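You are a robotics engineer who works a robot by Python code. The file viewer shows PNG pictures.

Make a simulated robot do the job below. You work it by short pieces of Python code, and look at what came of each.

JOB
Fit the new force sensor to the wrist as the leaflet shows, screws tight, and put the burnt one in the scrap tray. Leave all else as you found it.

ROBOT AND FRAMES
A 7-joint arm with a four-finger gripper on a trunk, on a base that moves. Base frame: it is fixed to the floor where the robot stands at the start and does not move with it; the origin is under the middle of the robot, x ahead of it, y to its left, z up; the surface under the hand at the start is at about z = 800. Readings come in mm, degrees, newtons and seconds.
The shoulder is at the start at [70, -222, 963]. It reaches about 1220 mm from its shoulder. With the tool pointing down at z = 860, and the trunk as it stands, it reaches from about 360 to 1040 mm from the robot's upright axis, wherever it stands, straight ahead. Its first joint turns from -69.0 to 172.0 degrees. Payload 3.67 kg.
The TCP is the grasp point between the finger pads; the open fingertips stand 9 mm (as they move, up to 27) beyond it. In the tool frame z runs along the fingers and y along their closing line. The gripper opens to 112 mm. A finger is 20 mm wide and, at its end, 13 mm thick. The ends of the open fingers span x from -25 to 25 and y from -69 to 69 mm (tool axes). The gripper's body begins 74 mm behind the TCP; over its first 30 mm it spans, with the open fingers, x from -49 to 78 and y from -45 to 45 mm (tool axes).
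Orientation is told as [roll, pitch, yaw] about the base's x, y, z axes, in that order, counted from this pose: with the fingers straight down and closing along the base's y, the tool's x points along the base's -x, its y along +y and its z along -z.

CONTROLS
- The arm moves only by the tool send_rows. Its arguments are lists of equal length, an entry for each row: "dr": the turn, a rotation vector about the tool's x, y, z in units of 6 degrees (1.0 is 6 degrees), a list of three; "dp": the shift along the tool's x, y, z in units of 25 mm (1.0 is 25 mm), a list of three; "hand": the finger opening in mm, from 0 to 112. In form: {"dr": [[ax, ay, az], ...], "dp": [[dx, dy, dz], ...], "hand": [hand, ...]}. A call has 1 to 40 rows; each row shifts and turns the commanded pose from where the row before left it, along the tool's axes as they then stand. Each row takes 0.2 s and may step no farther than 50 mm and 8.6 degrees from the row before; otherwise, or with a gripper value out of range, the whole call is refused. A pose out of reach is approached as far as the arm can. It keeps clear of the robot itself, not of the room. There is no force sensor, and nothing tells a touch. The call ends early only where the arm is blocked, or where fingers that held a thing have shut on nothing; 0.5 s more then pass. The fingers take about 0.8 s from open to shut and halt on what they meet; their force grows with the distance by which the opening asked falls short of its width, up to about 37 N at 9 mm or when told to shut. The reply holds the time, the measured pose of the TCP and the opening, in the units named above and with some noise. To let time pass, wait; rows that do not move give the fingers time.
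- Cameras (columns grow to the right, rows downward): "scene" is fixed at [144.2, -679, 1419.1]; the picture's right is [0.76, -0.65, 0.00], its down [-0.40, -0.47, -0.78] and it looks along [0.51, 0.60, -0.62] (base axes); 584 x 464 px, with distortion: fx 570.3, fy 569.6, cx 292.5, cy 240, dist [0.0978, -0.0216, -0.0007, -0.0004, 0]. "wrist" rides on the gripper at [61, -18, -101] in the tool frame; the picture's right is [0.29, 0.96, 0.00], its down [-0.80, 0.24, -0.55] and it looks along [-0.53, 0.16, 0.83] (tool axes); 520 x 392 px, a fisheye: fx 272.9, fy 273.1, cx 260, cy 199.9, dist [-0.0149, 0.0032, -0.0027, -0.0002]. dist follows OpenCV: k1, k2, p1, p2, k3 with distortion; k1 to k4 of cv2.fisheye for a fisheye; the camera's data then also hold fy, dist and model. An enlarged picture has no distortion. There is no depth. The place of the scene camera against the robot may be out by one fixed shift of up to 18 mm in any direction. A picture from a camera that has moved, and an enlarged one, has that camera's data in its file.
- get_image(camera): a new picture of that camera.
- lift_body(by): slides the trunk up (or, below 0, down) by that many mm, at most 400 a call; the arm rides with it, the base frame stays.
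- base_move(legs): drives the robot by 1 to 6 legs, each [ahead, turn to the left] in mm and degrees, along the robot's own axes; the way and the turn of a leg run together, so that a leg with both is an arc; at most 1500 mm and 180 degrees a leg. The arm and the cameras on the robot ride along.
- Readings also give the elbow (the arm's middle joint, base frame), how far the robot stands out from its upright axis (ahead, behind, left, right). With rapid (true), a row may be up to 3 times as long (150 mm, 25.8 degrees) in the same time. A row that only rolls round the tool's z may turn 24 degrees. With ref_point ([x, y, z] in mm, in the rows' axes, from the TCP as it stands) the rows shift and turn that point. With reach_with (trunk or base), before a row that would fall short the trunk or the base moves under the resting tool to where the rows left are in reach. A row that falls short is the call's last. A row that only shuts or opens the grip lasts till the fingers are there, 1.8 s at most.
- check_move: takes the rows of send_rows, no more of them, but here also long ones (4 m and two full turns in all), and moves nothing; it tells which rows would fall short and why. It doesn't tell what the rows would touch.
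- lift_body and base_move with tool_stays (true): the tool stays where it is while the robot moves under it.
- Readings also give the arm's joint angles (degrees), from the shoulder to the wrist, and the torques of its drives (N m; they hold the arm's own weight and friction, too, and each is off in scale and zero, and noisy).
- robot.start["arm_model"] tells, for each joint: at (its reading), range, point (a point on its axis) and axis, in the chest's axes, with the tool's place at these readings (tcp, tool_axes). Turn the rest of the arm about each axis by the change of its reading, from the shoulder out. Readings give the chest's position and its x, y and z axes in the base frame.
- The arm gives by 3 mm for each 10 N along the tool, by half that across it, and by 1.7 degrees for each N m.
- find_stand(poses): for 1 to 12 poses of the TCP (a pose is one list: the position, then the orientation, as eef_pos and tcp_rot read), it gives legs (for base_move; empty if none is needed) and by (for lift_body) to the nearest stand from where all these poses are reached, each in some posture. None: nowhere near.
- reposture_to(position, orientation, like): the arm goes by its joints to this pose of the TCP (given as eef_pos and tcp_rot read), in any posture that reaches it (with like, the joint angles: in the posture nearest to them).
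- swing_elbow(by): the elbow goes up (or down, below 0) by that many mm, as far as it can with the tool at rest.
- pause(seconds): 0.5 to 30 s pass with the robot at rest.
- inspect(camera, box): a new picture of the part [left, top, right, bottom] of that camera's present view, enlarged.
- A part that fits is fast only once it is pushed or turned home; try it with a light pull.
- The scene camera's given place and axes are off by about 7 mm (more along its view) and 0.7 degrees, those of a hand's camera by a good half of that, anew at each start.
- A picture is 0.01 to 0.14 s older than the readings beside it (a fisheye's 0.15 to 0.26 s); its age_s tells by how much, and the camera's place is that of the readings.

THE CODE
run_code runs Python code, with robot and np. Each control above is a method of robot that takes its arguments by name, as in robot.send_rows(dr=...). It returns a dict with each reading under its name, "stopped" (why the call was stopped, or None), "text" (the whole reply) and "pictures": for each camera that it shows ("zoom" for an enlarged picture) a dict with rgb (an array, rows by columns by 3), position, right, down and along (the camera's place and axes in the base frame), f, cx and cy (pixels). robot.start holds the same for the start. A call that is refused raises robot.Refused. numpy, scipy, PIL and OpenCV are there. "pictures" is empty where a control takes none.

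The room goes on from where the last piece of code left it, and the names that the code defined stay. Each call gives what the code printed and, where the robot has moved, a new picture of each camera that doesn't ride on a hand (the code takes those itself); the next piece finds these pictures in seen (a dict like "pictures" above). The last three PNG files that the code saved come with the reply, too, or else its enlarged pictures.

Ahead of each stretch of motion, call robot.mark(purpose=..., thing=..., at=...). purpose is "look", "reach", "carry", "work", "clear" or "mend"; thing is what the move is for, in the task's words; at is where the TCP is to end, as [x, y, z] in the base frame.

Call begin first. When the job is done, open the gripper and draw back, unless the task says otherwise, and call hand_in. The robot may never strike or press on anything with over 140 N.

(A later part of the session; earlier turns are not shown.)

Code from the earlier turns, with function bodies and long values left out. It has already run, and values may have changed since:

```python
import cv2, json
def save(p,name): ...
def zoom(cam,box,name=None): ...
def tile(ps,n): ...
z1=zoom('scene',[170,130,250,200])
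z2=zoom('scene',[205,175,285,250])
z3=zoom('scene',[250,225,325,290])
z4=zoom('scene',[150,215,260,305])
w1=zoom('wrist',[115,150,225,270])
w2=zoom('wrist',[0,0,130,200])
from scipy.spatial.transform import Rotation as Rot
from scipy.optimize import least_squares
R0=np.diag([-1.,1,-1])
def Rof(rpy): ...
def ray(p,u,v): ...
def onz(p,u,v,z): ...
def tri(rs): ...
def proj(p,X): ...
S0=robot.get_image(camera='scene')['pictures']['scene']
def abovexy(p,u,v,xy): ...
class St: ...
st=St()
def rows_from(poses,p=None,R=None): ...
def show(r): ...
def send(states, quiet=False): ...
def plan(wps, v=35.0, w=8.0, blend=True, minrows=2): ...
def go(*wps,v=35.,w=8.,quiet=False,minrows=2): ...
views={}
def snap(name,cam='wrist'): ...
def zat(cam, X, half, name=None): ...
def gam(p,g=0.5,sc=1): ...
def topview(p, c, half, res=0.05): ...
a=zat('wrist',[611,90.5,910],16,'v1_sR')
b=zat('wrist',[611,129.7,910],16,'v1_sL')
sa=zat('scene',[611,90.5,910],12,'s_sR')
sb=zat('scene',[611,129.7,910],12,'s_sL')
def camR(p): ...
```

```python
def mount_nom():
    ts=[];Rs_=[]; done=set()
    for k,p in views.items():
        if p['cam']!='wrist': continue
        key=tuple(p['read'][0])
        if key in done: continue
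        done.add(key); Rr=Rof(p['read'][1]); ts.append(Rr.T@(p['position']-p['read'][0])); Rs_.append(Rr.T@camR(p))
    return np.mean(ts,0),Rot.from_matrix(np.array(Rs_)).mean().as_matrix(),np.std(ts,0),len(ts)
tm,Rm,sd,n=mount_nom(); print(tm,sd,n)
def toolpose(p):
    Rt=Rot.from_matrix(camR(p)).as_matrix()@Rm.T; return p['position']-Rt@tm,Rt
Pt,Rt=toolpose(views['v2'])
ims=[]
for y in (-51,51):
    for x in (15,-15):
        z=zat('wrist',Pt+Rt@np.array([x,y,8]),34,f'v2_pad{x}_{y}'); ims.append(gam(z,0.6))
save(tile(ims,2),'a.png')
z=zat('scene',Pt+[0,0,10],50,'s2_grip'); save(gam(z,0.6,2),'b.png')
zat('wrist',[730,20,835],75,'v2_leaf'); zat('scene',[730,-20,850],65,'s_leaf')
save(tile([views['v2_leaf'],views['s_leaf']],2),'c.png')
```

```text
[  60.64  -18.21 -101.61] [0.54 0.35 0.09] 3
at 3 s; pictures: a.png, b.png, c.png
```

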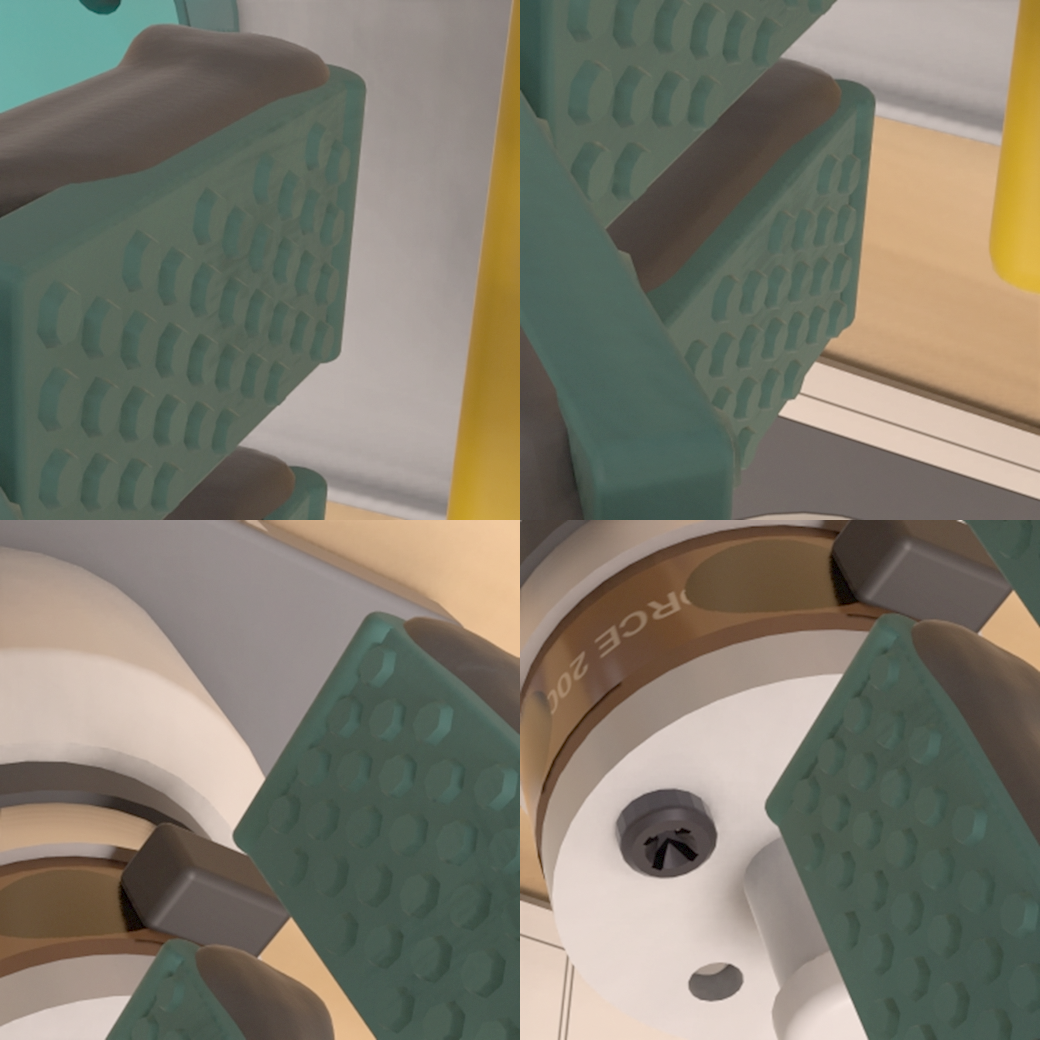

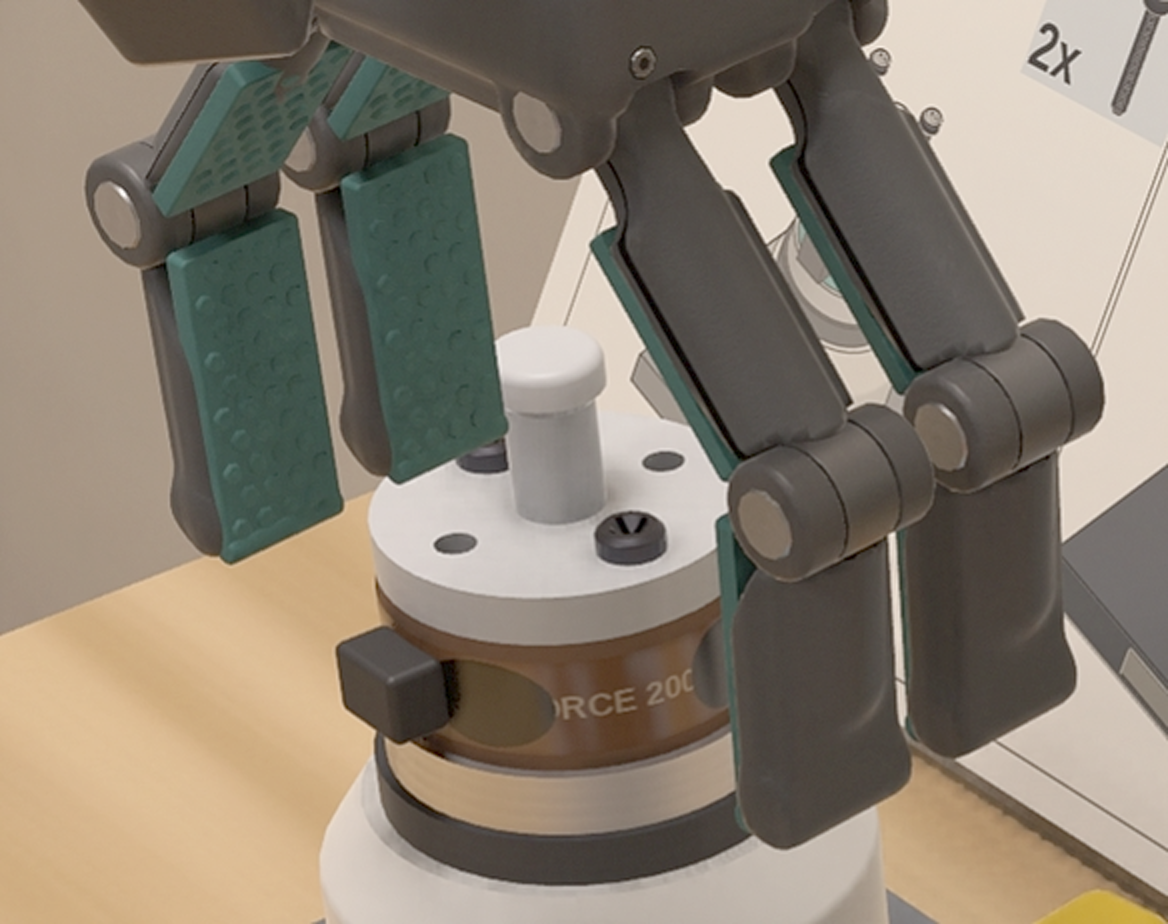

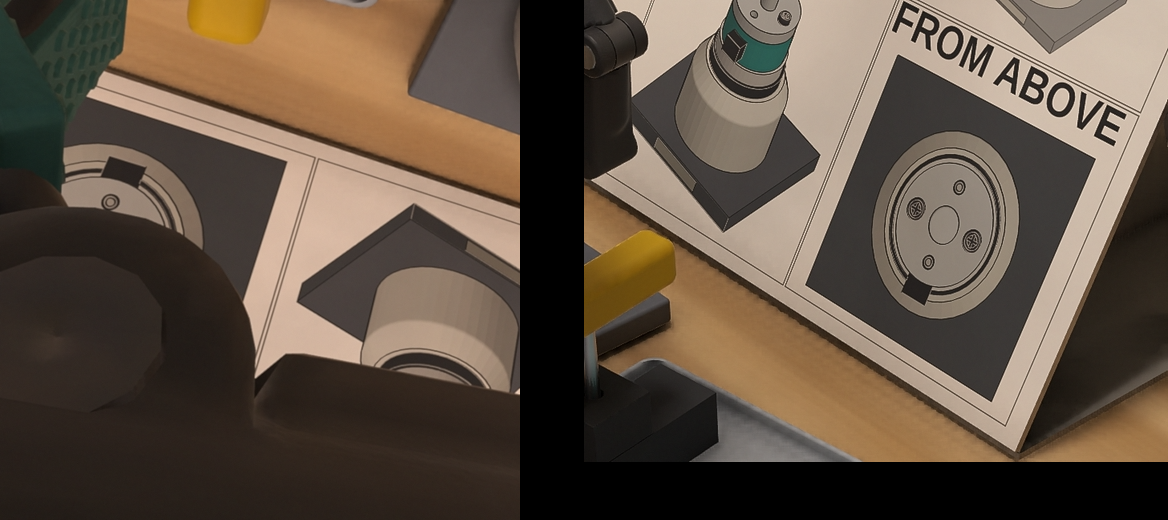

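```python
from scipy.ndimage import map_coordinates, gaussian_filter
for k,p in dict(z1=z1,z2=z2,z3=z3,z4=z4,S0=S0).items(): p['cam']='scene'; views[k]=p
cal=np.zeros(12)
def fix(p,c=None):
    c=cal if c is None else c
    if isinstance(p,str): p=views[p]
    q=dict(p); Rc=p.get('Rc')
    if Rc is None: Rc=p['Rc']=Rot.from_matrix(camR(p)).as_matrix()
    if p['cam']=='scene': q['position']=p['position']+c[:3]; Rn=Rc@Rot.from_rotvec(np.radians(c[3:6])).as_matrix()
    else: q['position']=p['position']+Rc@Rm.T@c[6:9]; Rn=Rc@Rot.from_rotvec(np.radians(c[9:12])).as_matrix()
    q['right'],q['down'],q['along']=Rn.T; return q
def circ(p,c,r,win=2.0,arc=(0,360),sign=0,it=3,fixr=False):
    # fits a level circle's edge; sign +1: brighter outside
    c=np.array(c,float); im=gaussian_filter(p['rgb'].astype(float)**0.6,(0.8,0.8,0))
    for k in range(it):
        th=np.radians(np.linspace(arc[0],arc[1],90,endpoint=False)); rr=np.linspace(max(r-win,0.2),r+win,61)
        X=np.stack([c[0]+np.outer(np.cos(th),rr),c[1]+np.outer(np.sin(th),rr),np.full((90,61),c[2])],-1)
        uv=proj(p,X.reshape(-1,3)); I=np.stack([map_coordinates(im[...,j],[uv[:,1],uv[:,0]],order=1,mode='nearest') for j in range(3)],-1).reshape(90,61,3)
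        G=np.gradient(I,axis=1); g=np.linalg.norm(G,axis=2) if sign==0 else sign*G.sum(2)
        g=gaussian_filter(g,(0,1.5)); j=g.argmax(1); E=X[np.arange(90),j,:2]
        f=lambda x: np.linalg.norm(E-x[:2],axis=1)-(r if fixr else x[2])
        s=least_squares(f,[c[0],c[1],r],loss='cauchy',f_scale=0.3 if k==0 else 0.1); c[:2]=s.x[:2]
        if not fixr: r=s.x[2]
        win=max(0.6,win*0.6)
    return c,r,np.median(np.abs(s.fun))
obs={}
def hole(v,name,u,w,z,r=3.1,sign=1,win=1.5,sig=0.7,arc=(0,360)):
    p=fix(v); c,rr,e=circ(p,onz(p,u,w,z),r,win,sign=sign,arc=arc); uv=proj(p,c)[0]; obs[(v,name)]=(uv[0],uv[1],sig); print(v,name,c,'r %.2f e %.2f'%(rr,e),uv)
def pt(v,name,u,w,sig=1.2): obs[(v,name)]=(u,w,sig)
def pt3(v,name,X,sig=1.2): uv=proj(views[v],np.array(X,float))[0]; obs[(v,name)]=(uv[0],uv[1],sig)
w1['cam']='wrist'; w1['read']=views['v0']['read']; views['w1']=w1; w2['cam']='wrist'; w2['read']=views['v0']['read']; views['w2']=w2
hole('z1','pF',210,160,906); hole('z1','pB',327,114,906); hole('w1','pF',240,281,906); hole('v1_sL','pF',740-584,59,906); hole('v2_pad-15_51','pB',716-520,981-520,906)
for n,uv in zip('abcd',[(183,189),(287,153),(343,217),(238,255)]): hole('z3','s'+n,*uv,823)
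for n,uv in zip('acd',[(362,243),(229,283),(233,176)]): hole('v1_se','s'+n,*uv,823)
for n,uv in zip('acd',[(390,230),(202,265),(244,134)]): hole('v2_se','s'+n,*uv,823)
hole('z4','h1',190,262,824); hole('z4','h2',299,192,824); hole('w2','h1',257,263,824); hole('w2','h2',281,342,824); hole('v1_bar','h1',270,28,824); hole('v1_bar','h2',298,331,824); hole('v2_bar','h2',258,290,824,sign=0,win=0.7,sig=1.5)
pt3('v1_sR','sR',[610.95,90.45,910]); pt3('v1_sL','sL',[611.1,130.3,910]); pt3('s_sR','sR',[611.6,91.65,910]); pt3('s_sL','sL',[610.75,129.1,910])
pt('v2_pad-15_51','sR',668-520,845-520,2)
pt('v2_leaf','L1',287,162); pt('s_leaf','L1',805-584,284); pt('v2_leaf','L2',414,204); pt('s_leaf','L2',724-584,232); pt('v2_leaf','L3',297,301); pt('s_leaf','L3',820-584,155); pt('v2_leaf','L4',317,158); pt('s_leaf','L4',785-584,286)
pt('v1_fl','L5',301,467); pt('z1','L5',405,180,2)
padobs=[('v2_pad15_-51',2,-1,367,84),('v2_pad15_-51',1,-1,340,360),('v2_pad-15_-51',-1,-1,357,95),('v2_pad-15_-51',-2,-1,335,320),
('v2_pad15_51',2,1,370,92),('v2_pad15_51',1,1,232,316),('v2_pad-15_51',-1,1,362,94),('v2_pad-15_51',-2,1,244,287),
('s2_grip',2,1,116,282),('s2_grip',1,1,172.5,255.5),('s2_grip',-1,1,199,242),('s2_grip',-2,1,254,216.5)]
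del obs[('v1_fl','L5')],obs[('z1','L5')]
level=[['pF','pB'],['sR','sL'],['sa','sb','sc','sd'],['h1','h2']]
PTS={}
def BA(verbose=True,padsig=3.):
    global cal,PTS,padp,tm,Rm
    tm,Rm,_,_=mount_nom()
    names=sorted({n for _,n in obs}); x0=[]
    for n in names:
        if n in PTS: x0.append(PTS[n]); continue
        rs=[ray(fix(v),*o[:2]) for (v,m),o in obs.items() if m==n]
        x0.append(np.array([0,0,80.]) if n.startswith('T') else tri(rs)[0] if len(rs)>1 else rs[0][0]+rs[0][1]*(823-rs[0][0][2])/rs[0][1][2])
    x0=np.r_[cal,25,5,50.85,12,np.ravel(x0)]
    vs={v for v,_ in obs}|{o[0] for o in padobs}
    P2,R2=toolpose(views['v2'])
    TP={v:toolpose(views[views[v].get('tool',v)]) for (v,n) in obs if n.startswith('T')}
    def f(x):
        c=x[:12]; P=dict(zip(names,x[16:].reshape(-1,3))); F={v:fix(v,c) for v in vs}; r=[]
        for (v,n),(u,w,s) in obs.items():
            X=P[n] if not n.startswith('T') else TP[v][0]+TP[v][1]@P[n]
            r+=list((proj(F[v],X)[0]-[u,w])/s)
        for v,i,sy,u,w in padobs: r+=list((proj(F[v],P2+R2@np.array([np.sign(i)*(x[12] if abs(i)==2 else x[13]),sy*x[14],x[15]]))[0]-[u,w])/padsig)
        for g in level: r+=[(P[n][2]-P[g[0]][2])/0.05 for n in g[1:]]
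        r+=list(c/np.array([12,12,12,.6,.6,.6,3,3,3,.35,.35,.35])); r+=[(x[14]-50.85)/0.7,(x[12]-25)/0.7,(x[15]-12.5)/1.5]
        return np.array(r)
    s=least_squares(f,x0,loss='soft_l1',f_scale=2); cal=s.x[:12]; padp=s.x[12:16]; PTS=dict(zip(names,s.x[16:].reshape(-1,3)))
    sd=np.sqrt(np.diag(np.linalg.pinv(s.jac.T@s.jac)))
    print('cal',cal,'\n sd',sd[:12],'pad',padp,'rms',np.sqrt(np.mean(s.fun**2)))
    if verbose:
        for i,n in enumerate(names): print(n,PTS[n],sd[16+3*i:19+3*i])
    keys=list(obs)+padobs
    print([(keys[i][:3],np.round(s.fun[2*i:2*i+2],1).tolist()) for i in range(len(keys)) if np.abs(s.fun[2*i:2*i+2]).max()>2.5])
BA()
```

```text
z1 pF [592.01 110.21 906.  ] r 3.23 e 0.06 [210.22 160.02]
z1 pB [630.33 110.81 906.  ] r 3.20 e 0.06 [327.1  113.73]
w1 pF [592.53 109.54 906.  ] r 3.43 e 0.02 [239.34 281.39]
v1_sL pF [591.   110.26 906.  ] r 3.46 e 0.02 [156.09  59.62]
v2_pad-15_51 pB [627.7  112.71 906.  ] r 3.43 e 0.02 [195.32 461.6 ]
z3 sa [ 584.48 -107.98  823.  ] r 3.23 e 0.03 [183.5  189.16]
z3 sb [ 611.13 -113.22  823.  ] r 3.23 e 0.04 [286.8  152.97]
z3 sc [ 606.03 -139.38  823.  ] r 3.24 e 0.05 [342.98 217.13]
z3 sd [ 579.41 -134.09  823.  ] r 3.25 e 0.04 [238.15 254.59]
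v1_se sa [ 578.43 -109.33  823.  ] r 3.26 e 0.03 [361.85 243.19]
v1_se sc [ 599.44 -141.72  823.  ] r 3.27 e 0.04 [228.51 282.75]
v1_se sd [ 572.71 -135.95  823.  ] r 3.28 e 0.03 [233.16 176.22]
v2_se sa [ 576.35 -109.3   823.  ] r 3.31 e 0.02 [389.48 229.84]
v2_se sc [ 597.4  -141.57  823.  ] r 3.30 e 0.02 [201.75 265.49]
v2_se sd [ 570.71 -135.9   823.  ] r 3.30 e 0.02 [243.42 134.54]
z4 h1 [456.37 -48.09 824.  ] r 3.49 e 0.04 [189.97 262.07]
z4 h2 [501.16 -41.42 824.  ] r 3.47 e 0.05 [299.53 191.72]
w2 h1 [449.84 -46.48 824.  ] r 3.31 e 0.16 [256.64 262.85]
w2 h2 [495.18 -40.23 824.  ] r 3.20 e 0.22 [281.22 341.38]
v1_bar h1 [449.61 -47.79 824.  ] r 3.59 e 0.02 [269.83  28.08]
v1_bar h2 [495.05 -41.52 824.  ] r 3.58 e 0.02 [297.83 330.94]
v2_bar h2 [493.   -41.63 824.  ] r 3.63 e 0.04 [258.3  290.61]
cal [-20.95  -3.34   4.52   0.12   0.7    1.45  -3.01  -3.08  -2.65   0.63
  -0.4    0.65] 
 sd [3.05 3.71 3.32 0.21 0.23 0.12 0.65 0.41 1.68 0.21 0.12 0.07] pad [25.78  5.26 52.92 13.39] rms 1.282713657556396
L1 [714.98   4.93 813.74] [1.14 0.66 2.02]
L2 [716.91  60.94 812.53] [1.37 0.91 2.14]
L3 [741.52  24.28 857.73] [1.19 0.67 2.  ]
L4 [713.26  16.24 807.79] [1.19 0.72 2.05]
h1 [448.44 -50.53 828.55] [0.78 0.5  1.66]
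h2 [493.68 -44.82 828.54] [0.72 0.41 1.66]
pB [627.73 104.28 911.12] [0.63 0.45 1.65]
pF [590.17 104.72 911.12] [0.57 0.26 1.65]
sL [609.41 123.64 915.54] [0.6  0.28 1.65]
sR [608.63  84.88 915.55] [0.58 0.28 1.65]
sa [ 575.79 -113.73  826.11] [0.64 0.43 1.75]
sb [ 602.2  -119.98  826.11] [0.72 0.51 1.75]
sc [ 596.3  -146.17  826.1 ] [0.64 0.45 1.75]
sd [ 569.81 -140.22  826.12] [0.64 0.47 1.75]
[(('w1', 'pF'), [-3.1, 0.6]), (('w2', 'h1'), [-2.7, 1.1]), (('w2', 'h2'), [-2.9, 1.0]), (('v1_sR', 'sR'), [0.8, -2.6]), (('v2_pad-15_51', 'sR'), [-0.4, 3.9]), (('v2_pad-15_-51', -2, -1), [0.6, 2.7]), (('v2_pad15_51', 2, 1), [-1.1, -2.6]), (('s2_grip', 2, 1), [-3.2, 0.3]), (('s2_grip', 1, 1), [-3.3, -0.3]), (('s2_grip', -1, 1), [-2.6, -0.5]), (('s2_grip', -2, 1), [-2.8, -0.9])]
at 3 s; pictures: none, as the robot has not moved
```

```python
stand={}
def skey(p): return tuple(p['read'][0])
def fix(p,c=None,sn=None):
    c=cal if c is None else c; sn=stand if sn is None else sn
    if isinstance(p,str): p=views[p]
    Rc=p.get('Rc')
    if Rc is None: Rc=p['Rc']=Rot.from_matrix(camR(p)).as_matrix()
    q=dict(p)
    if p['cam']=='scene': q['position']=p['position']+c[:3]; Rn=Rc@Rot.from_rotvec(np.radians(c[3:6])).as_matrix()
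    else:
        Pt,Rt=tp(p,sn); q['position']=Pt+Rt@(tm+c[6:9]); Rn=Rt@Rm@Rot.from_rotvec(np.radians(c[9:12])).as_matrix()
    q['right'],q['down'],q['along']=Rn.T; return q
def tp(p,sn=None):
    sn=stand if sn is None else sn
    if isinstance(p,str): p=views[p]
    if 'Rc' not in p: p['Rc']=Rot.from_matrix(camR(p)).as_matrix()
    Rt=p['Rc']@Rm.T; Pt=p['position']-Rt@tm
    e=sn.get(skey(p))
    if e is not None: Pt=Pt+e[:3]; Rt=Rot.from_rotvec(np.radians(e[3:])).as_matrix()@Rt
    return Pt,Rt
def BA(verbose=True,padsig=3.,sp=0.3,sr=0.1):
    global cal,PTS,padp,tm,Rm,stand
    tm,Rm,_,_=mount_nom()
    names=sorted({n for _,n in obs}); x0=[]
    for n in names:
        if n in PTS: x0.append(PTS[n]); continue
        rs=[ray(fix(v),*o[:2]) for (v,m),o in obs.items() if m==n]
        x0.append(np.array([0,0,80.]) if n.startswith('T') else tri(rs)[0] if len(rs)>1 else rs[0][0]+rs[0][1]*(823-rs[0][0][2])/rs[0][1][2])
    vs={v for v,_ in obs}|{o[0] for o in padobs}
    tv={v:views[v].get('tool',v) for (v,n) in obs if n.startswith('T')}
    sk=sorted({skey(views[v]) for v in vs|set(tv.values()) if views[v]['cam']=='wrist'}); N=16+3*len(names)
    x0=np.r_[cal,25,5,50.85,12,np.ravel(x0),np.zeros(6*len(sk))]
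    def f(x):
        c=x[:12]; P=dict(zip(names,x[16:N].reshape(-1,3))); sn=dict(zip(sk,x[N:].reshape(-1,6))); F={v:fix(v,c,sn) for v in vs}; r=[]
        P2,R2=tp('v2',sn); TP={v:tp(t,sn) for v,t in tv.items()}
        for (v,n),(u,w,s) in obs.items():
            X=P[n] if not n.startswith('T') else TP[v][0]+TP[v][1]@P[n]
            r+=list((proj(F[v],X)[0]-[u,w])/s)
        for v,i,sy,u,w in padobs: r+=list((proj(F[v],P2+R2@np.array([np.sign(i)*(x[12] if abs(i)==2 else x[13]),sy*x[14],x[15]]))[0]-[u,w])/padsig)
        for g in level: r+=[(P[n][2]-P[g[0]][2])/0.05 for n in g[1:]]
        r+=list(c/np.array([12,12,12,.6,.6,.6,3,3,3,.35,.35,.35])); r+=[(x[14]-51.2)/1.5,(x[12]-25)/0.7,(x[15]-12.5)/1.5]
        r+=list((x[N:].reshape(-1,6)/np.array([sp]*3+[sr]*3)).ravel())
        return np.array(r)
    s=least_squares(f,x0,loss='soft_l1',f_scale=2,x_scale='jac'); cal=s.x[:12]; padp=s.x[12:16]; PTS=dict(zip(names,s.x[16:N].reshape(-1,3))); stand=dict(zip(sk,s.x[N:].reshape(-1,6)))
    sd=np.sqrt(np.diag(np.linalg.pinv(s.jac.T@s.jac)))
    print('cal',cal,'\n sd',sd[:12],'pad',padp,'rms',np.sqrt(np.mean(s.fun**2)))
    if verbose:
        for i,n in enumerate(names): print(n,PTS[n],sd[16+3*i:19+3*i])
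        for k,e in stand.items(): print(k,e)
    keys=list(obs)+padobs
    print([(keys[i][:3],np.round(s.fun[2*i:2*i+2],1).tolist()) for i in range(len(keys)) if np.abs(s.fun[2*i:2*i+2]).max()>2.5])
BA()
for l in st.log: print(l[2]['robot x, y, heading'],l[2]['chest axes'])
```

```text
cal [-21.44 -12.4    1.18   0.63   0.48   0.98  -1.66  -4.32  -3.44   0.15
  -0.09   0.24] 
 sd [3.34 4.71 3.93 0.21 0.23 0.14 0.66 0.51 1.73 0.22 0.16 0.08] pad [26.02  5.29 53.58 13.34] rms 0.7070850156681026
L1 [717.22   6.65 815.57] [1.39 0.95 2.11]
L2 [718.72  62.9  814.66] [1.54 1.13 2.21]
L3 [743.17  25.95 860.25] [1.46 0.91 2.07]
L4 [715.48  18.02 809.62] [1.42 0.99 2.14]
h1 [449.76 -51.22 827.97] [0.92 0.77 1.82]
h2 [495.16 -45.14 827.97] [0.85 0.7  1.82]
pB [628.1  105.21 913.21] [0.77 0.55 1.7 ]
pF [589.39 105.12 913.22] [0.67 0.38 1.7 ]
sL [608.96 124.51 917.19] [0.72 0.45 1.71]
sR [608.57  85.62 917.2 ] [0.7  0.4  1.71]
sa [ 578.29 -113.61  825.91] [0.91 0.94 1.88]
sb [ 605.12 -119.37  825.91] [1.01 1.03 1.88]
sc [ 599.16 -146.04  825.9 ] [0.97 1.09 1.88]
sd [ 572.46 -140.21  825.91] [0.93 1.06 1.88]
(510.3, 167.5, 968.3) [-0.22 -0.47 -0.16 -0.06  0.04 -0.01]
(534.4, 99.9, 983.4) [-0.3   0.3  -0.1   0.03  0.05  0.01]
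(556.0, 9.2, 966.8) [ 0.83  0.11  0.28  0.1  -0.06 -0.1 ]
[(('s2_grip', 2, 1), [-2.7, -0.0])]
[-5.6, -2.7, -0.2] [[1.0, 0.0001, -0.0001], [-0.0001, 1.0, 0.0], [0.0001, 0.0, 1.0]]
[-5.6, -2.7, -0.2] [[1.0, 0.0002, 0.0], [-0.0002, 1.0, 0.0003], [0.0, -0.0003, 1.0]]
at 3 s; pictures: none, as the robot has not moved
```

```python
def yellow(p):
    h=cv2.cvtColor(p['rgb'],cv2.COLOR_RGB2HSV); m=((h[...,1]>185)&(h[...,0]>12)&(h[...,0]<32)&(h[...,2]>60)).astype(np.uint8)
    m=cv2.morphologyEx(m,cv2.MORPH_OPEN,np.ones((3,3),np.uint8))
    cs,_=cv2.findContours(m,cv2.RETR_EXTERNAL,cv2.CHAIN_APPROX_NONE); return max(cs,key=cv2.contourArea)[:,0,:].astype(float)
def rays(p,uv):
    d=np.outer((uv[:,0]-p['cx'])/p['f'],p['right'])+np.outer((uv[:,1]-p['cy'])/p['f'],p['down'])+p['along']; return p['position'],d/np.linalg.norm(d,axis=1)[:,None]
def boxres(o,d,c,R,h,r):
    t=(d@(c-o))[:,None]+np.linspace(-50,50,201)[None]; X=(o+t[...,None]*d[:,None]-c)@R; q=np.abs(X)-(h-r)
    return (np.linalg.norm(np.maximum(q,0),axis=2)+np.minimum(q.max(2),0)-r).min(1)
RS=[rays(fix(v),yellow(views[v])[::6]) for v in ('v2_dr','z2')]
def f(x): 
    R=Rot.from_euler('xyz',x[3:6],degrees=True).as_matrix()
    return np.r_[np.concatenate([boxres(o,d,x[:3],R,x[6:9],x[9]) for o,d in RS]),x[3:5]*0.5]
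s=least_squares(f,[577,-33,888,0,0,9,42,9,9,3],loss='cauchy',f_scale=0.3); print(s.x,np.median(np.abs(s.fun)))
hd=s.x.copy()
Z2=fix('z2'); c=onz(Z2,857-584,381,828); zt=abovexy(Z2,851-584,326,c)[2]; print(zt,[onz(Z2,u-584,v,zt) for u,v in [(779,282),(851,326),(928,275),(850,281)]])
print('table',abovexy(fix('z4'),753-584,382,onz(fix('z4'),745-584,324,828)),onz(fix('s_leaf'),1018-584,458,800))
save(gam(zat('scene',[581,-28,850],16,'s_hold'),0.6),'a.png')
```

```text
[574.18 -35.   891.8   -0.36  -0.82   7.66  42.1    8.39   9.63   4.31] 0.0657889010037378
847.0338265175188 [array([560.99, -20.16, 847.03]), array([563.48, -50.01, 847.03]), array([593.98, -45.29, 847.03]), array([576.02, -33.01, 847.03])]
table [426.58 -69.76 804.18] [ 713.51 -127.09  800.  ]
at 3 s; pictures: a.png
```

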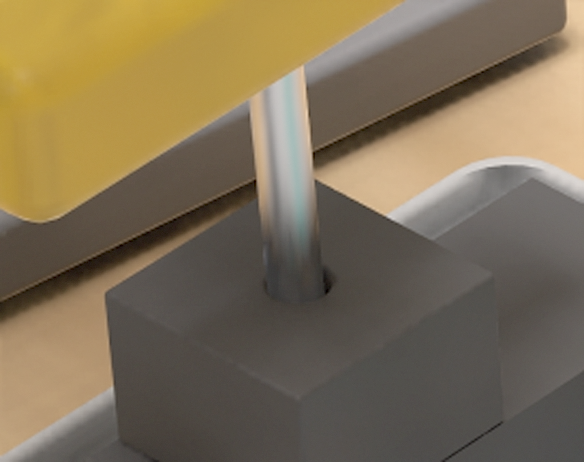

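```python
go((575,-34.5,938,7.7,50))
snap('v3'); zat('wrist',[575,-35,892],85,'v3_dr'); zat('wrist',[609,105,913],40,'v3_fl'); zat('wrist',[588,-130,826],40,'v3_se'); zat('wrist',[728,20,835],70,'v3_leaf'); zat('scene',[575,-35,905],45,'s3_grip')
save(views['v3'],'a.png'); save(tile([views['v3_dr'],gam(views['v3_fl'],0.7),views['v3_se'],views['v3_leaf']],2),'b.png'); save(gam(views['s3_grip'],0.6,2),'c.png')
```

```text
t 3.6 pos [576.8, -34.7, 935.6] rot [0.0, 0.1, 7.7] gap 49.6 stopped None | cmd [575.0, -34.5, 938.0] 7.7 err [1.8, -0.2, -2.4]
   q [159.1, 10.7, 31.8, 118.8, -25.4, -51.3, 36.4] tau [29.9, 1.85, 6.52, -12.98, 0.21, -0.15, 0.0] chest [-0.1, -0.2, 962.4]
at 4 s; pictures: scene, a.png, b.png, c.png
```

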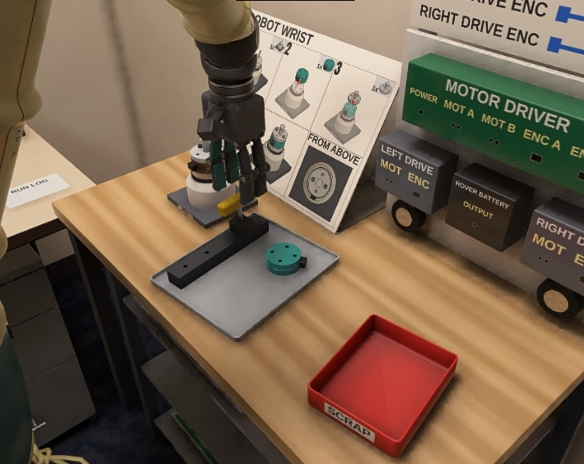

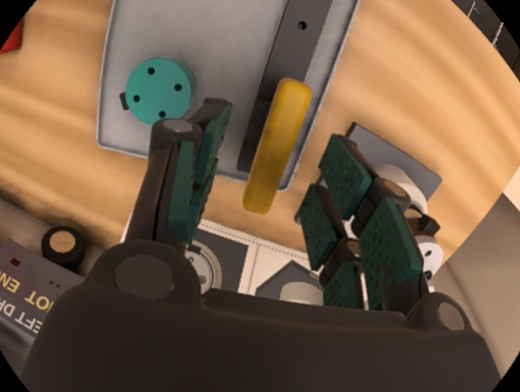

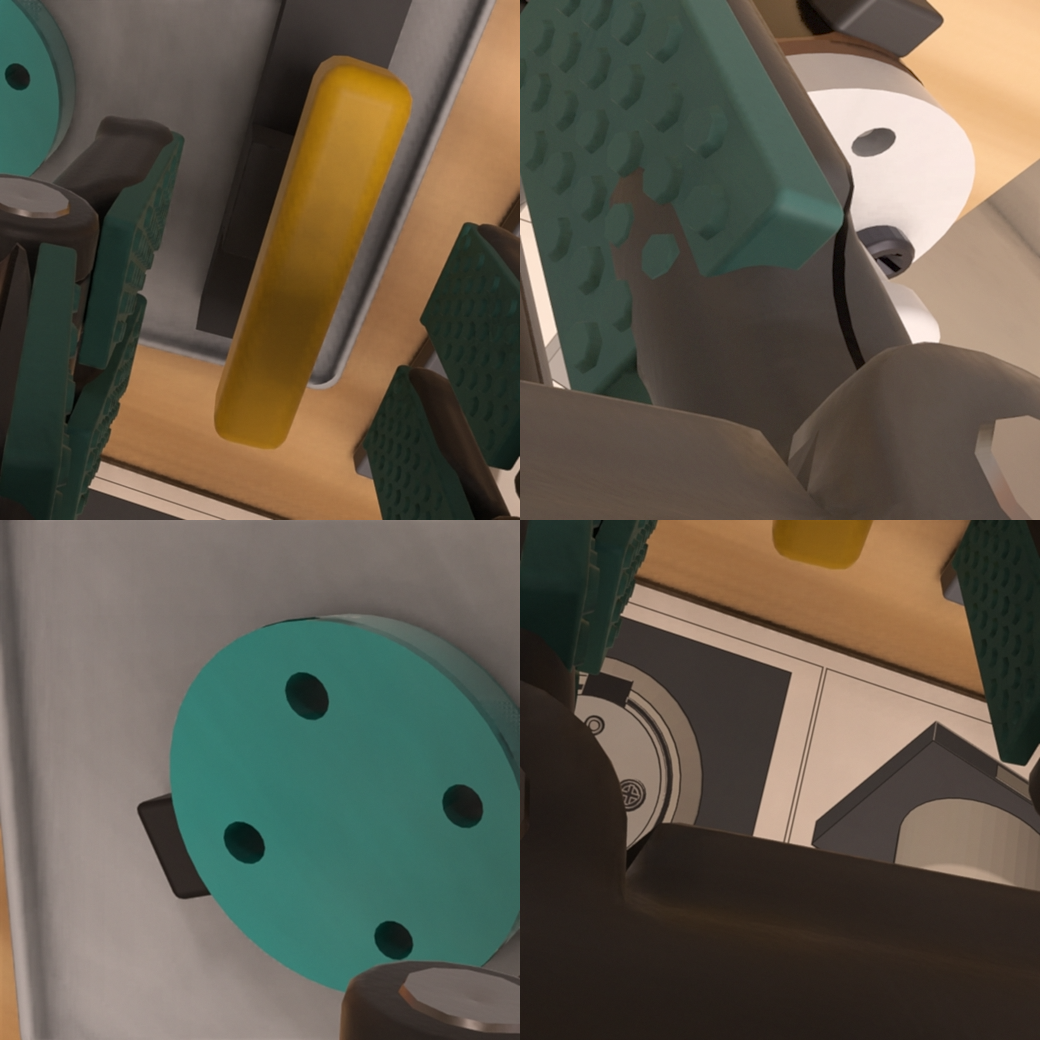

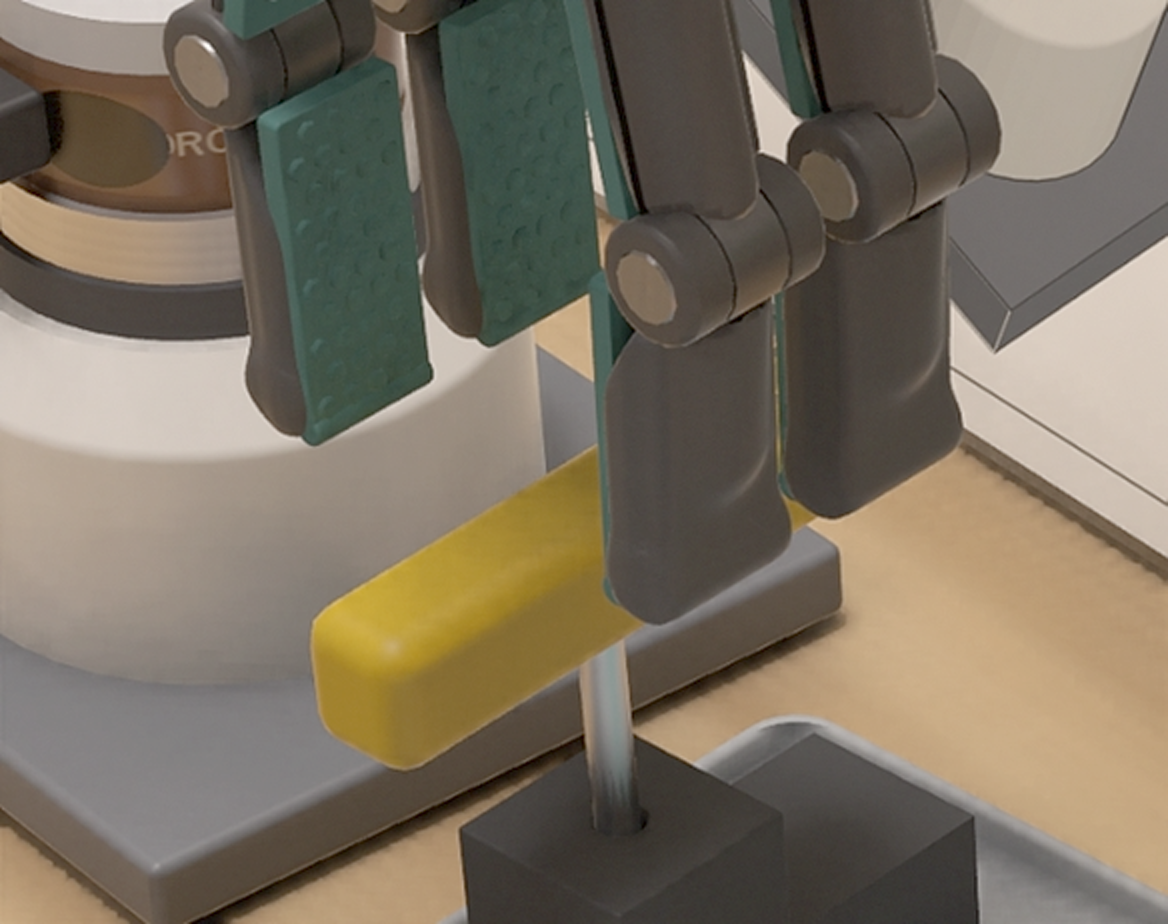

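```python
for n,uv in zip('abcd',[(462,286),(393,420),(244,322),(307,175)]): hole('v3_se','s'+n,*uv,826,r=3.25)
hole('v3_fl','pF',873-520,142,913,r=3.25)
zat('wrist',PTS['h2'],20,'v3_h2'); uv=proj(fix('v3_h2'),PTS['h2'])[0]; hole('v3_h2','h2',*uv,828,r=3.5,sign=0,win=0.9,sig=2)
pt('v3_leaf','L1',792-520,673-520); pt('v3_leaf','L2',936-520,722-520); pt('v3_leaf','L3',813-520,846-520,2); pt('v3_leaf','L4',825-520,668-520)
BA()
RS=[rays(fix(v),yellow(views[v])[::6]) for v in ('v2_dr','z2','v3_dr')]
def fh(x): 
    R=Rot.from_euler('xyz',x[3:6],degrees=True).as_matrix()
    return np.r_[np.concatenate([boxres(o,d,x[:3],R,x[6:9],x[9]) for o,d in RS]),x[3:5]*0.5]
s=least_squares(fh,hd,loss='cauchy',f_scale=0.3); print(s.x,np.median(np.abs(s.fun))); hd=s.x.copy()
for k in ('v0','v1','v2','v3'):
    Pt,Rt=toolpose(views[k]); print(k,Pt,Rot.from_matrix(Rt@R0).as_euler('xyz',degrees=True),views[k]['read'],views[k]['cmd'][0])
Pt,Rt=tp('v3')
for (a,b) in [((315,447),(465,221)),((435,377),(419,321)),((490,347),(400,365))]:
    X,e=tri([ray(fix('s3_grip'),a[0]/2,a[1]/2),ray(fix('v3_dr'),*b)]); print(Rt.T@(X-Pt),e)
```

```text
v3_se sa [ 577.51 -110.56  826.  ] r 3.33 e 0.02 [462.34 286.02]
v3_se sb [ 604.16 -116.35  826.  ] r 3.31 e 0.02 [393.26 420.02]
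v3_se sc [ 598.37 -142.96  826.  ] r 3.31 e 0.02 [243.89 322.42]
v3_se sd [ 571.72 -137.18  826.  ] r 3.32 e 0.02 [306.68 175.88]
v3_fl pF [588.2 109.1 913. ] r 3.34 e 0.02 [353.09 142.05]
v3_h2 h2 [494.9  -44.39 828.  ] r 3.54 e 0.32 [302.91 284.88]
cal [-16.7   -7.94  -6.05   0.83   0.29   1.06  -2.69  -4.25  -3.02   0.27
  -0.04   0.3 ] 
 sd [3.09 4.11 3.58 0.19 0.2  0.12 0.63 0.41 1.68 0.2  0.13 0.08] pad [25.85  5.26 53.28 13.29] rms 1.0095536025478486
L1 [714.94   8.04 817.23] [1.24 0.77 2.05]
L2 [716.23  63.65 816.62] [1.4  0.97 2.16]
L3 [740.8   27.25 861.58] [1.34 0.8  2.  ]
L4 [713.2   19.38 811.39] [1.27 0.81 2.09]
h1 [450.24 -49.72 829.23] [0.78 0.68 1.77]
h2 [495.32 -43.71 829.23] [0.7  0.61 1.77]
pB [626.78 105.13 914.43] [0.65 0.48 1.67]
pF [588.47 105.3  914.43] [0.58 0.41 1.67]
sL [607.95 124.55 918.17] [0.64 0.47 1.67]
sR [607.56  85.97 918.16] [0.61 0.41 1.67]
sa [ 577.72 -111.22  826.93] [0.69 0.8  1.82]
sb [ 604.22 -116.94  826.93] [0.74 0.83 1.82]
sc [ 598.38 -143.39  826.92] [0.73 0.94 1.82]
sd [ 571.92 -137.63  826.93] [0.7  0.91 1.82]
(510.3, 167.5, 968.3) [-0.15 -0.84 -0.14 -0.05  0.01 -0.03]
(534.4, 99.9, 983.4) [-0.47  0.48 -0.21  0.11  0.1   0.08]
(556.0, 9.2, 966.8) [ 0.31  0.84  0.2   0.29 -0.07 -0.01]
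(576.8, -34.7, 935.6) [ 0.27 -0.47  0.16 -0.25  0.   -0.22]
[(('v3_h2', 'h2'), [7.4, 0.2]), (('s2_grip', 2, 1), [-2.5, 0.0])]
[574.12 -31.83 891.16  -4.55  -0.71   7.67  40.93   6.93   8.54  -3.18] 0.17920998438982316
v0 [511.03 167.98 968.39] [ 0.04 -0.08  0.04] ([510.3, 167.5, 968.3], [0.0, -0.1, 0.1]) [510.6 167.5 968.5]
v1 [535.43  99.79 983.63] [ 0.32 -0.03  2.89] ([534.4, 99.9, 983.4], [0.4, 0.0, 3.0]) [535. 100. 985.]
v2 [555.58   8.86 966.71] [0.01 0.08 6.99] ([556.0, 9.2, 966.8], [0.0, 0.0, 6.9]) [556.  10. 968.]
v3 [575.52 -34.9  935.37] [0.03 0.03 7.78] ([576.8, -34.7, 935.6], [0.0, 0.1, 7.7]) [575.  -34.5 938. ]
[25.98 25.74 25.47] [0.41, 0.41]
[ 5.18 25.74 25.22] [0.32, 0.32]
[-5.28 26.37 25.95] [0.12, 0.12]
at 4 s; pictures: 095_zoom.png
```

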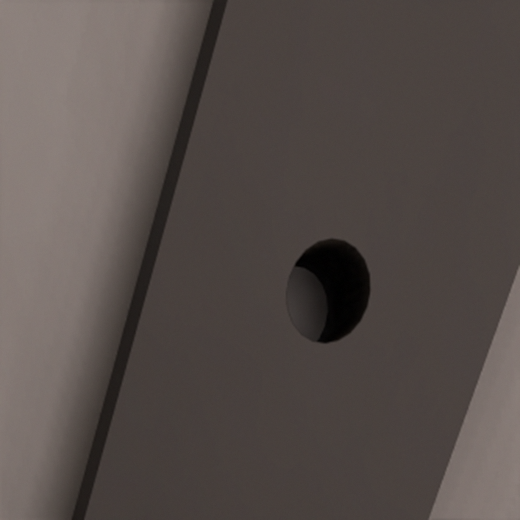

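```python
import time
time.sleep(0.5)
z=zat('wrist',[588,-130,826],40,'v3b_se'); print(z['position'],views['v3_se']['position'],np.round(z['along'],4).tolist(),np.round(views['v3_se']['along'],4).tolist(),z['cx'],views['v3_se']['cx'],z['age_s'])
o_=dict(obs)
for v in ('v3_se','v3b_se'):
  for n,uv in zip('ab',[(462,286),(393,420)]): hole(v,'s'+n,*uv,826,r=3.25)
obs=o_
for k,p in views.items():
    if p['cam']=='wrist': print(k,p['position'],np.round(p['along'],4).tolist(),p['age_s'])
```

```text
[ 517.5  -61.3 1036.9] [ 517.5  -61.3 1036.9] [0.5029, 0.2302, -0.8331] [0.5029, 0.2302, -0.8331] 853.2 853.2 0.228
v3_se sa [ 577.96 -111.28  826.  ] r 3.32 e 0.02 [462.34 286.03]
v3_se sb [ 604.56 -117.16  826.  ] r 3.31 e 0.02 [393.26 420.02]
v3b_se sa [ 577.96 -111.28  826.  ] r 3.32 e 0.02 [462.34 286.02]
v3b_se sb [ 604.56 -117.16  826.  ] r 3.31 e 0.02 [393.26 420.02]
v0 [ 449.8  149.6 1069.8] [0.5308, 0.1606, -0.8321] 0.245
v0_fl [ 449.8  149.6 1069.8] [0.5308, 0.1606, -0.8321] 0.245
v0_bar [ 449.8  149.6 1069.8] [0.5308, 0.1606, -0.8321] 0.245
v0_se [ 449.8  149.6 1069.8] [0.5308, 0.1606, -0.8321] 0.245
v1 [ 475.3   77.9 1085. ] [0.5213, 0.1908, -0.8317] 0.241
v1_fl [ 475.3   77.9 1085. ] [0.5213, 0.1908, -0.8317] 0.241
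v1_bar [ 475.3   77.9 1085. ] [0.5213, 0.1908, -0.8317] 0.241
v1_sR [ 475.3   77.9 1085. ] [0.5213, 0.1908, -0.8317] 0.241
v1_sL [ 475.3   77.9 1085. ] [0.5213, 0.1908, -0.8317] 0.241
v1_se [ 475.3   77.9 1085. ] [0.5213, 0.1908, -0.8317] 0.241
v1_base [ 475.3   77.9 1085. ] [0.5213, 0.1908, -0.8317] 0.241
v2 [ 497.3  -16.7 1068.3] [0.5052, 0.2229, -0.8337] 0.215
v2_fl [ 497.3  -16.7 1068.3] [0.5052, 0.2229, -0.8337] 0.215
v2_bar [ 497.3  -16.7 1068.3] [0.5052, 0.2229, -0.8337] 0.215
v2_se [ 497.3  -16.7 1068.3] [0.5052, 0.2229, -0.8337] 0.215
v2_dr [ 497.3  -16.7 1068.3] [0.5052, 0.2229, -0.8337] 0.215
v2_pad15_-51 [ 497.3  -16.7 1068.3] [0.5052, 0.2229, -0.8337] 0.215
v2_pad-15_-51 [ 497.3  -16.7 1068.3] [0.5052, 0.2229, -0.8337] 0.215
v2_pad15_51 [ 497.3  -16.7 1068.3] [0.5052, 0.2229, -0.8337] 0.215
v2_pad-15_51 [ 497.3  -16.7 1068.3] [0.5052, 0.2229, -0.8337] 0.215
v2_leaf [ 497.3  -16.7 1068.3] [0.5052, 0.2229, -0.8337] 0.215
w1 [ 449.8  149.6 1069.8] [0.5308, 0.1606, -0.8321] 0.245
w2 [ 449.8  149.6 1069.8] [0.5308, 0.1606, -0.8321] 0.245
v3 [ 517.5  -61.3 1036.9] [0.5029, 0.2302, -0.8331] 0.228
v3_dr [ 517.5  -61.3 1036.9] [0.5029, 0.2302, -0.8331] 0.228
v3_fl [ 517.5  -61.3 1036.9] [0.5029, 0.2302, -0.8331] 0.228
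v3_se [ 517.5  -61.3 1036.9] [0.5029, 0.2302, -0.8331] 0.228
v3_leaf [ 517.5  -61.3 1036.9] [0.5029, 0.2302, -0.8331] 0.228
v3_h2 [ 517.5  -61.3 1036.9] [0.5029, 0.2302, -0.8331] 0.228
v3b_se [ 517.5  -61.3 1036.9] [0.5029, 0.2302, -0.8331] 0.228
at 4 s; pictures: 097_zoom.png
```

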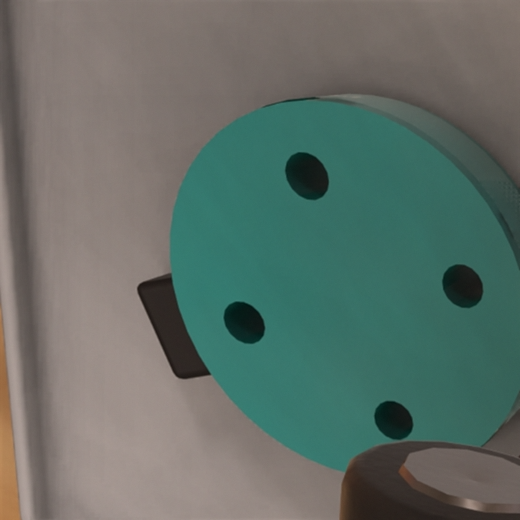

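```python
def rest(t=0.5,quiet=False):
    r=robot.pause(seconds=t); st.last=r; st.log.append((st.p.copy(),st.yaw,{k:v for k,v in r.items() if k!='pictures'}))
    if not quiet: show(r)
    return r
rest()
z=zat('wrist',[588,-130,826],40,'v3b_se'); print(z['position'],np.round(z['along'],4).tolist(),z['cx'],z['age_s'])
o_=dict(obs)
for v in ('v3b_se',):
  for n,uv in zip('ab',[(462,286),(393,420)]): hole(v,'s'+n,*uv,826,r=3.25,win=3)
obs=o_
save(tile([views['v3_se'],z],2),'a.png')
```

```text
t 4.1 pos [576.6, -34.7, 935.8] rot [-0.1, 0.1, 7.7] gap 49.6 stopped None | cmd [575.0, -34.5, 938.0] 7.7 err [1.6, -0.2, -2.2]
   q [159.2, 10.7, 31.8, 118.8, -25.4, -51.3, 36.4] tau [29.66, 1.98, 6.56, -13.64, 0.15, -0.02, -0.1] chest [-0.1, -0.3, 962.4]
[ 517.3  -61.1 1037. ] [0.5035, 0.229, -0.8331] 852.6 0.237
v3b_se sa [ 578.06 -109.4   826.  ] r 3.33 e 0.02 [466.86 289.86]
v3b_se sb [ 604.72 -115.19  826.  ] r 3.30 e 0.03 [397.46 423.75]
at 4 s; pictures: scene, a.png
```

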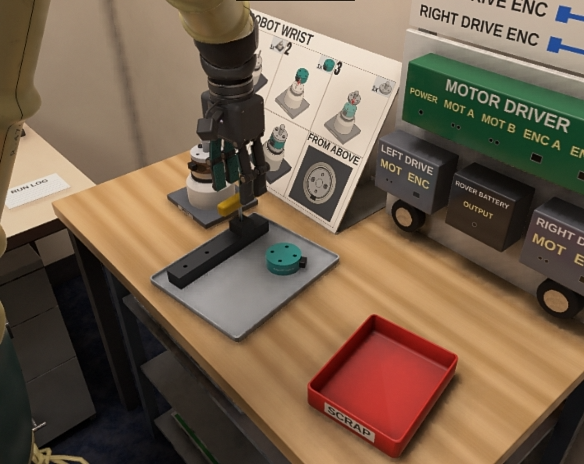

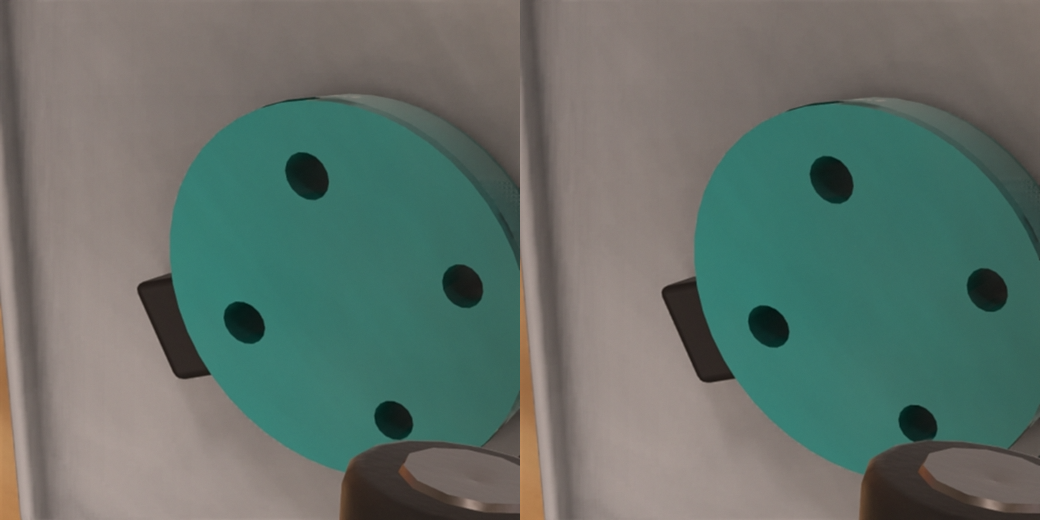

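```python
stale={skey(views[k]) for k in ('v1','v2','v3')}
import inspect as _i
def BA(verbose=True,padsig=3.,sp=0.1,sr=0.03):
    global cal,PTS,padp,stand
    names=sorted({n for _,n in obs}); x0=[]
    for n in names:
        if n in PTS: x0.append(PTS[n]); continue
        rs=[ray(fix(v),*o[:2]) for (v,m),o in obs.items() if m==n]
        x0.append(np.array([0,0,80.]) if n.startswith('T') else tri(rs)[0] if len(rs)>1 else rs[0][0]+rs[0][1]*(823-rs[0][0][2])/rs[0][1][2])
    vs={v for v,_ in obs}|{o[0] for o in padobs}
    tv={v:views[v].get('tool',v) for (v,n) in obs if n.startswith('T')}
    sk=sorted({skey(views[v]) for v in vs|set(tv.values()) if views[v]['cam']=='wrist'}); N=16+3*len(names)
    SG=np.array([[3.]*3+[.6]*3 if k in stale else [sp]*3+[sr]*3 for k in sk])
    x0=np.r_[cal,25,5,50.85,12,np.ravel(x0),np.zeros(6*len(sk))]
    def f(x):
        c=x[:12]; P=dict(zip(names,x[16:N].reshape(-1,3))); sn=dict(zip(sk,x[N:].reshape(-1,6))); F={v:fix(v,c,sn) for v in vs}; r=[]
        P2,R2=tp('v2',sn); TP={v:tp(t,sn) for v,t in tv.items()}
        for (v,n),(u,w,s) in obs.items():
            X=P[n] if not n.startswith('T') else TP[v][0]+TP[v][1]@P[n]
            r+=list((proj(F[v],X)[0]-[u,w])/s)
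        for v,i,sy,u,w in padobs: r+=list((proj(F[v],P2+R2@np.array([np.sign(i)*(x[12] if abs(i)==2 else x[13]),sy*x[14],x[15]]))[0]-[u,w])/padsig)
        for g in level: r+=[(P[n][2]-P[g[0]][2])/0.05 for n in g[1:]]
        r+=list(c/np.array([12,12,12,.6,.6,.6,3,3,3,.35,.35,.35])); r+=[(x[14]-51.2)/1.5,(x[12]-25)/0.7,(x[15]-12.5)/1.5]
        for n,(X,sg) in tprior.items():
            if n in P: r+=list((P[n]-X)/sg)
        r+=list((x[N:].reshape(-1,6)/SG).ravel())
        return np.array(r)
    s=least_squares(f,x0,loss='soft_l1',f_scale=2,x_scale='jac',max_nfev=25); cal=s.x[:12]; padp=s.x[12:16]; PTS=dict(zip(names,s.x[16:N].reshape(-1,3))); stand=dict(zip(sk,s.x[N:].reshape(-1,6)))
    sd=np.sqrt(np.diag(np.linalg.pinv(s.jac.T@s.jac)))
    print('cal',cal,'\n sd',sd[:12],'pad',padp,'rms',np.sqrt(np.mean(s.fun**2)))
    if verbose:
        for i,n in enumerate(names): print(n,PTS[n],sd[16+3*i:19+3*i])
        for k,e in stand.items(): print(k,e)
    keys=list(obs)+padobs
    print([(keys[i][:3],np.round(s.fun[2*i:2*i+2],1).tolist()) for i in range(len(keys)) if np.abs(s.fun[2*i:2*i+2]).max()>2.5])
padobs=[o for o in padobs if o[0]!='s2_grip']; del obs[('v3_h2','h2')]
tprior={}
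snap('v4'); zat('wrist',[575,-35,892],85,'v4_dr'); zat('wrist',[609,105,913],40,'v4_fl'); zat('wrist',[728,20,835],70,'v4_leaf'); zat('scene',[575,-35,905],45,'s4_grip'); zat('wrist',PTS['h2'],20,'v4_h2'); views['s4_grip']['tool']='v4'
for n,uv in zip('abcd',[(466,290),(397,424),(248,326),(311,179)]): hole('v3b_se','s'+n,*uv,826,r=3.25)
hole('v4_fl','pF',360,146,913,r=3.25,win=2.5)
save(tile([gam(views['v4_dr'],0.7),views['v4_fl'],views['v4_leaf'],gam(views['v4_h2'])],2),'a.png');save(gam(views['s4_grip'],0.6,2),'b.png')
```

```text
v3b_se sa [ 578.07 -109.4   826.  ] r 3.33 e 0.02 [466.84 289.86]
v3b_se sb [ 604.71 -115.19  826.  ] r 3.30 e 0.02 [397.46 423.71]
v3b_se sc [ 598.91 -141.82  826.  ] r 3.31 e 0.02 [248.22 326.21]
v3b_se sd [ 572.25 -136.06  826.  ] r 3.33 e 0.02 [311.22 179.63]
v4_fl pF [589.49 111.45 913.  ] r 3.38 e 0.02 [362.58 150.11]
at 4 s; pictures: a.png, b.png
```

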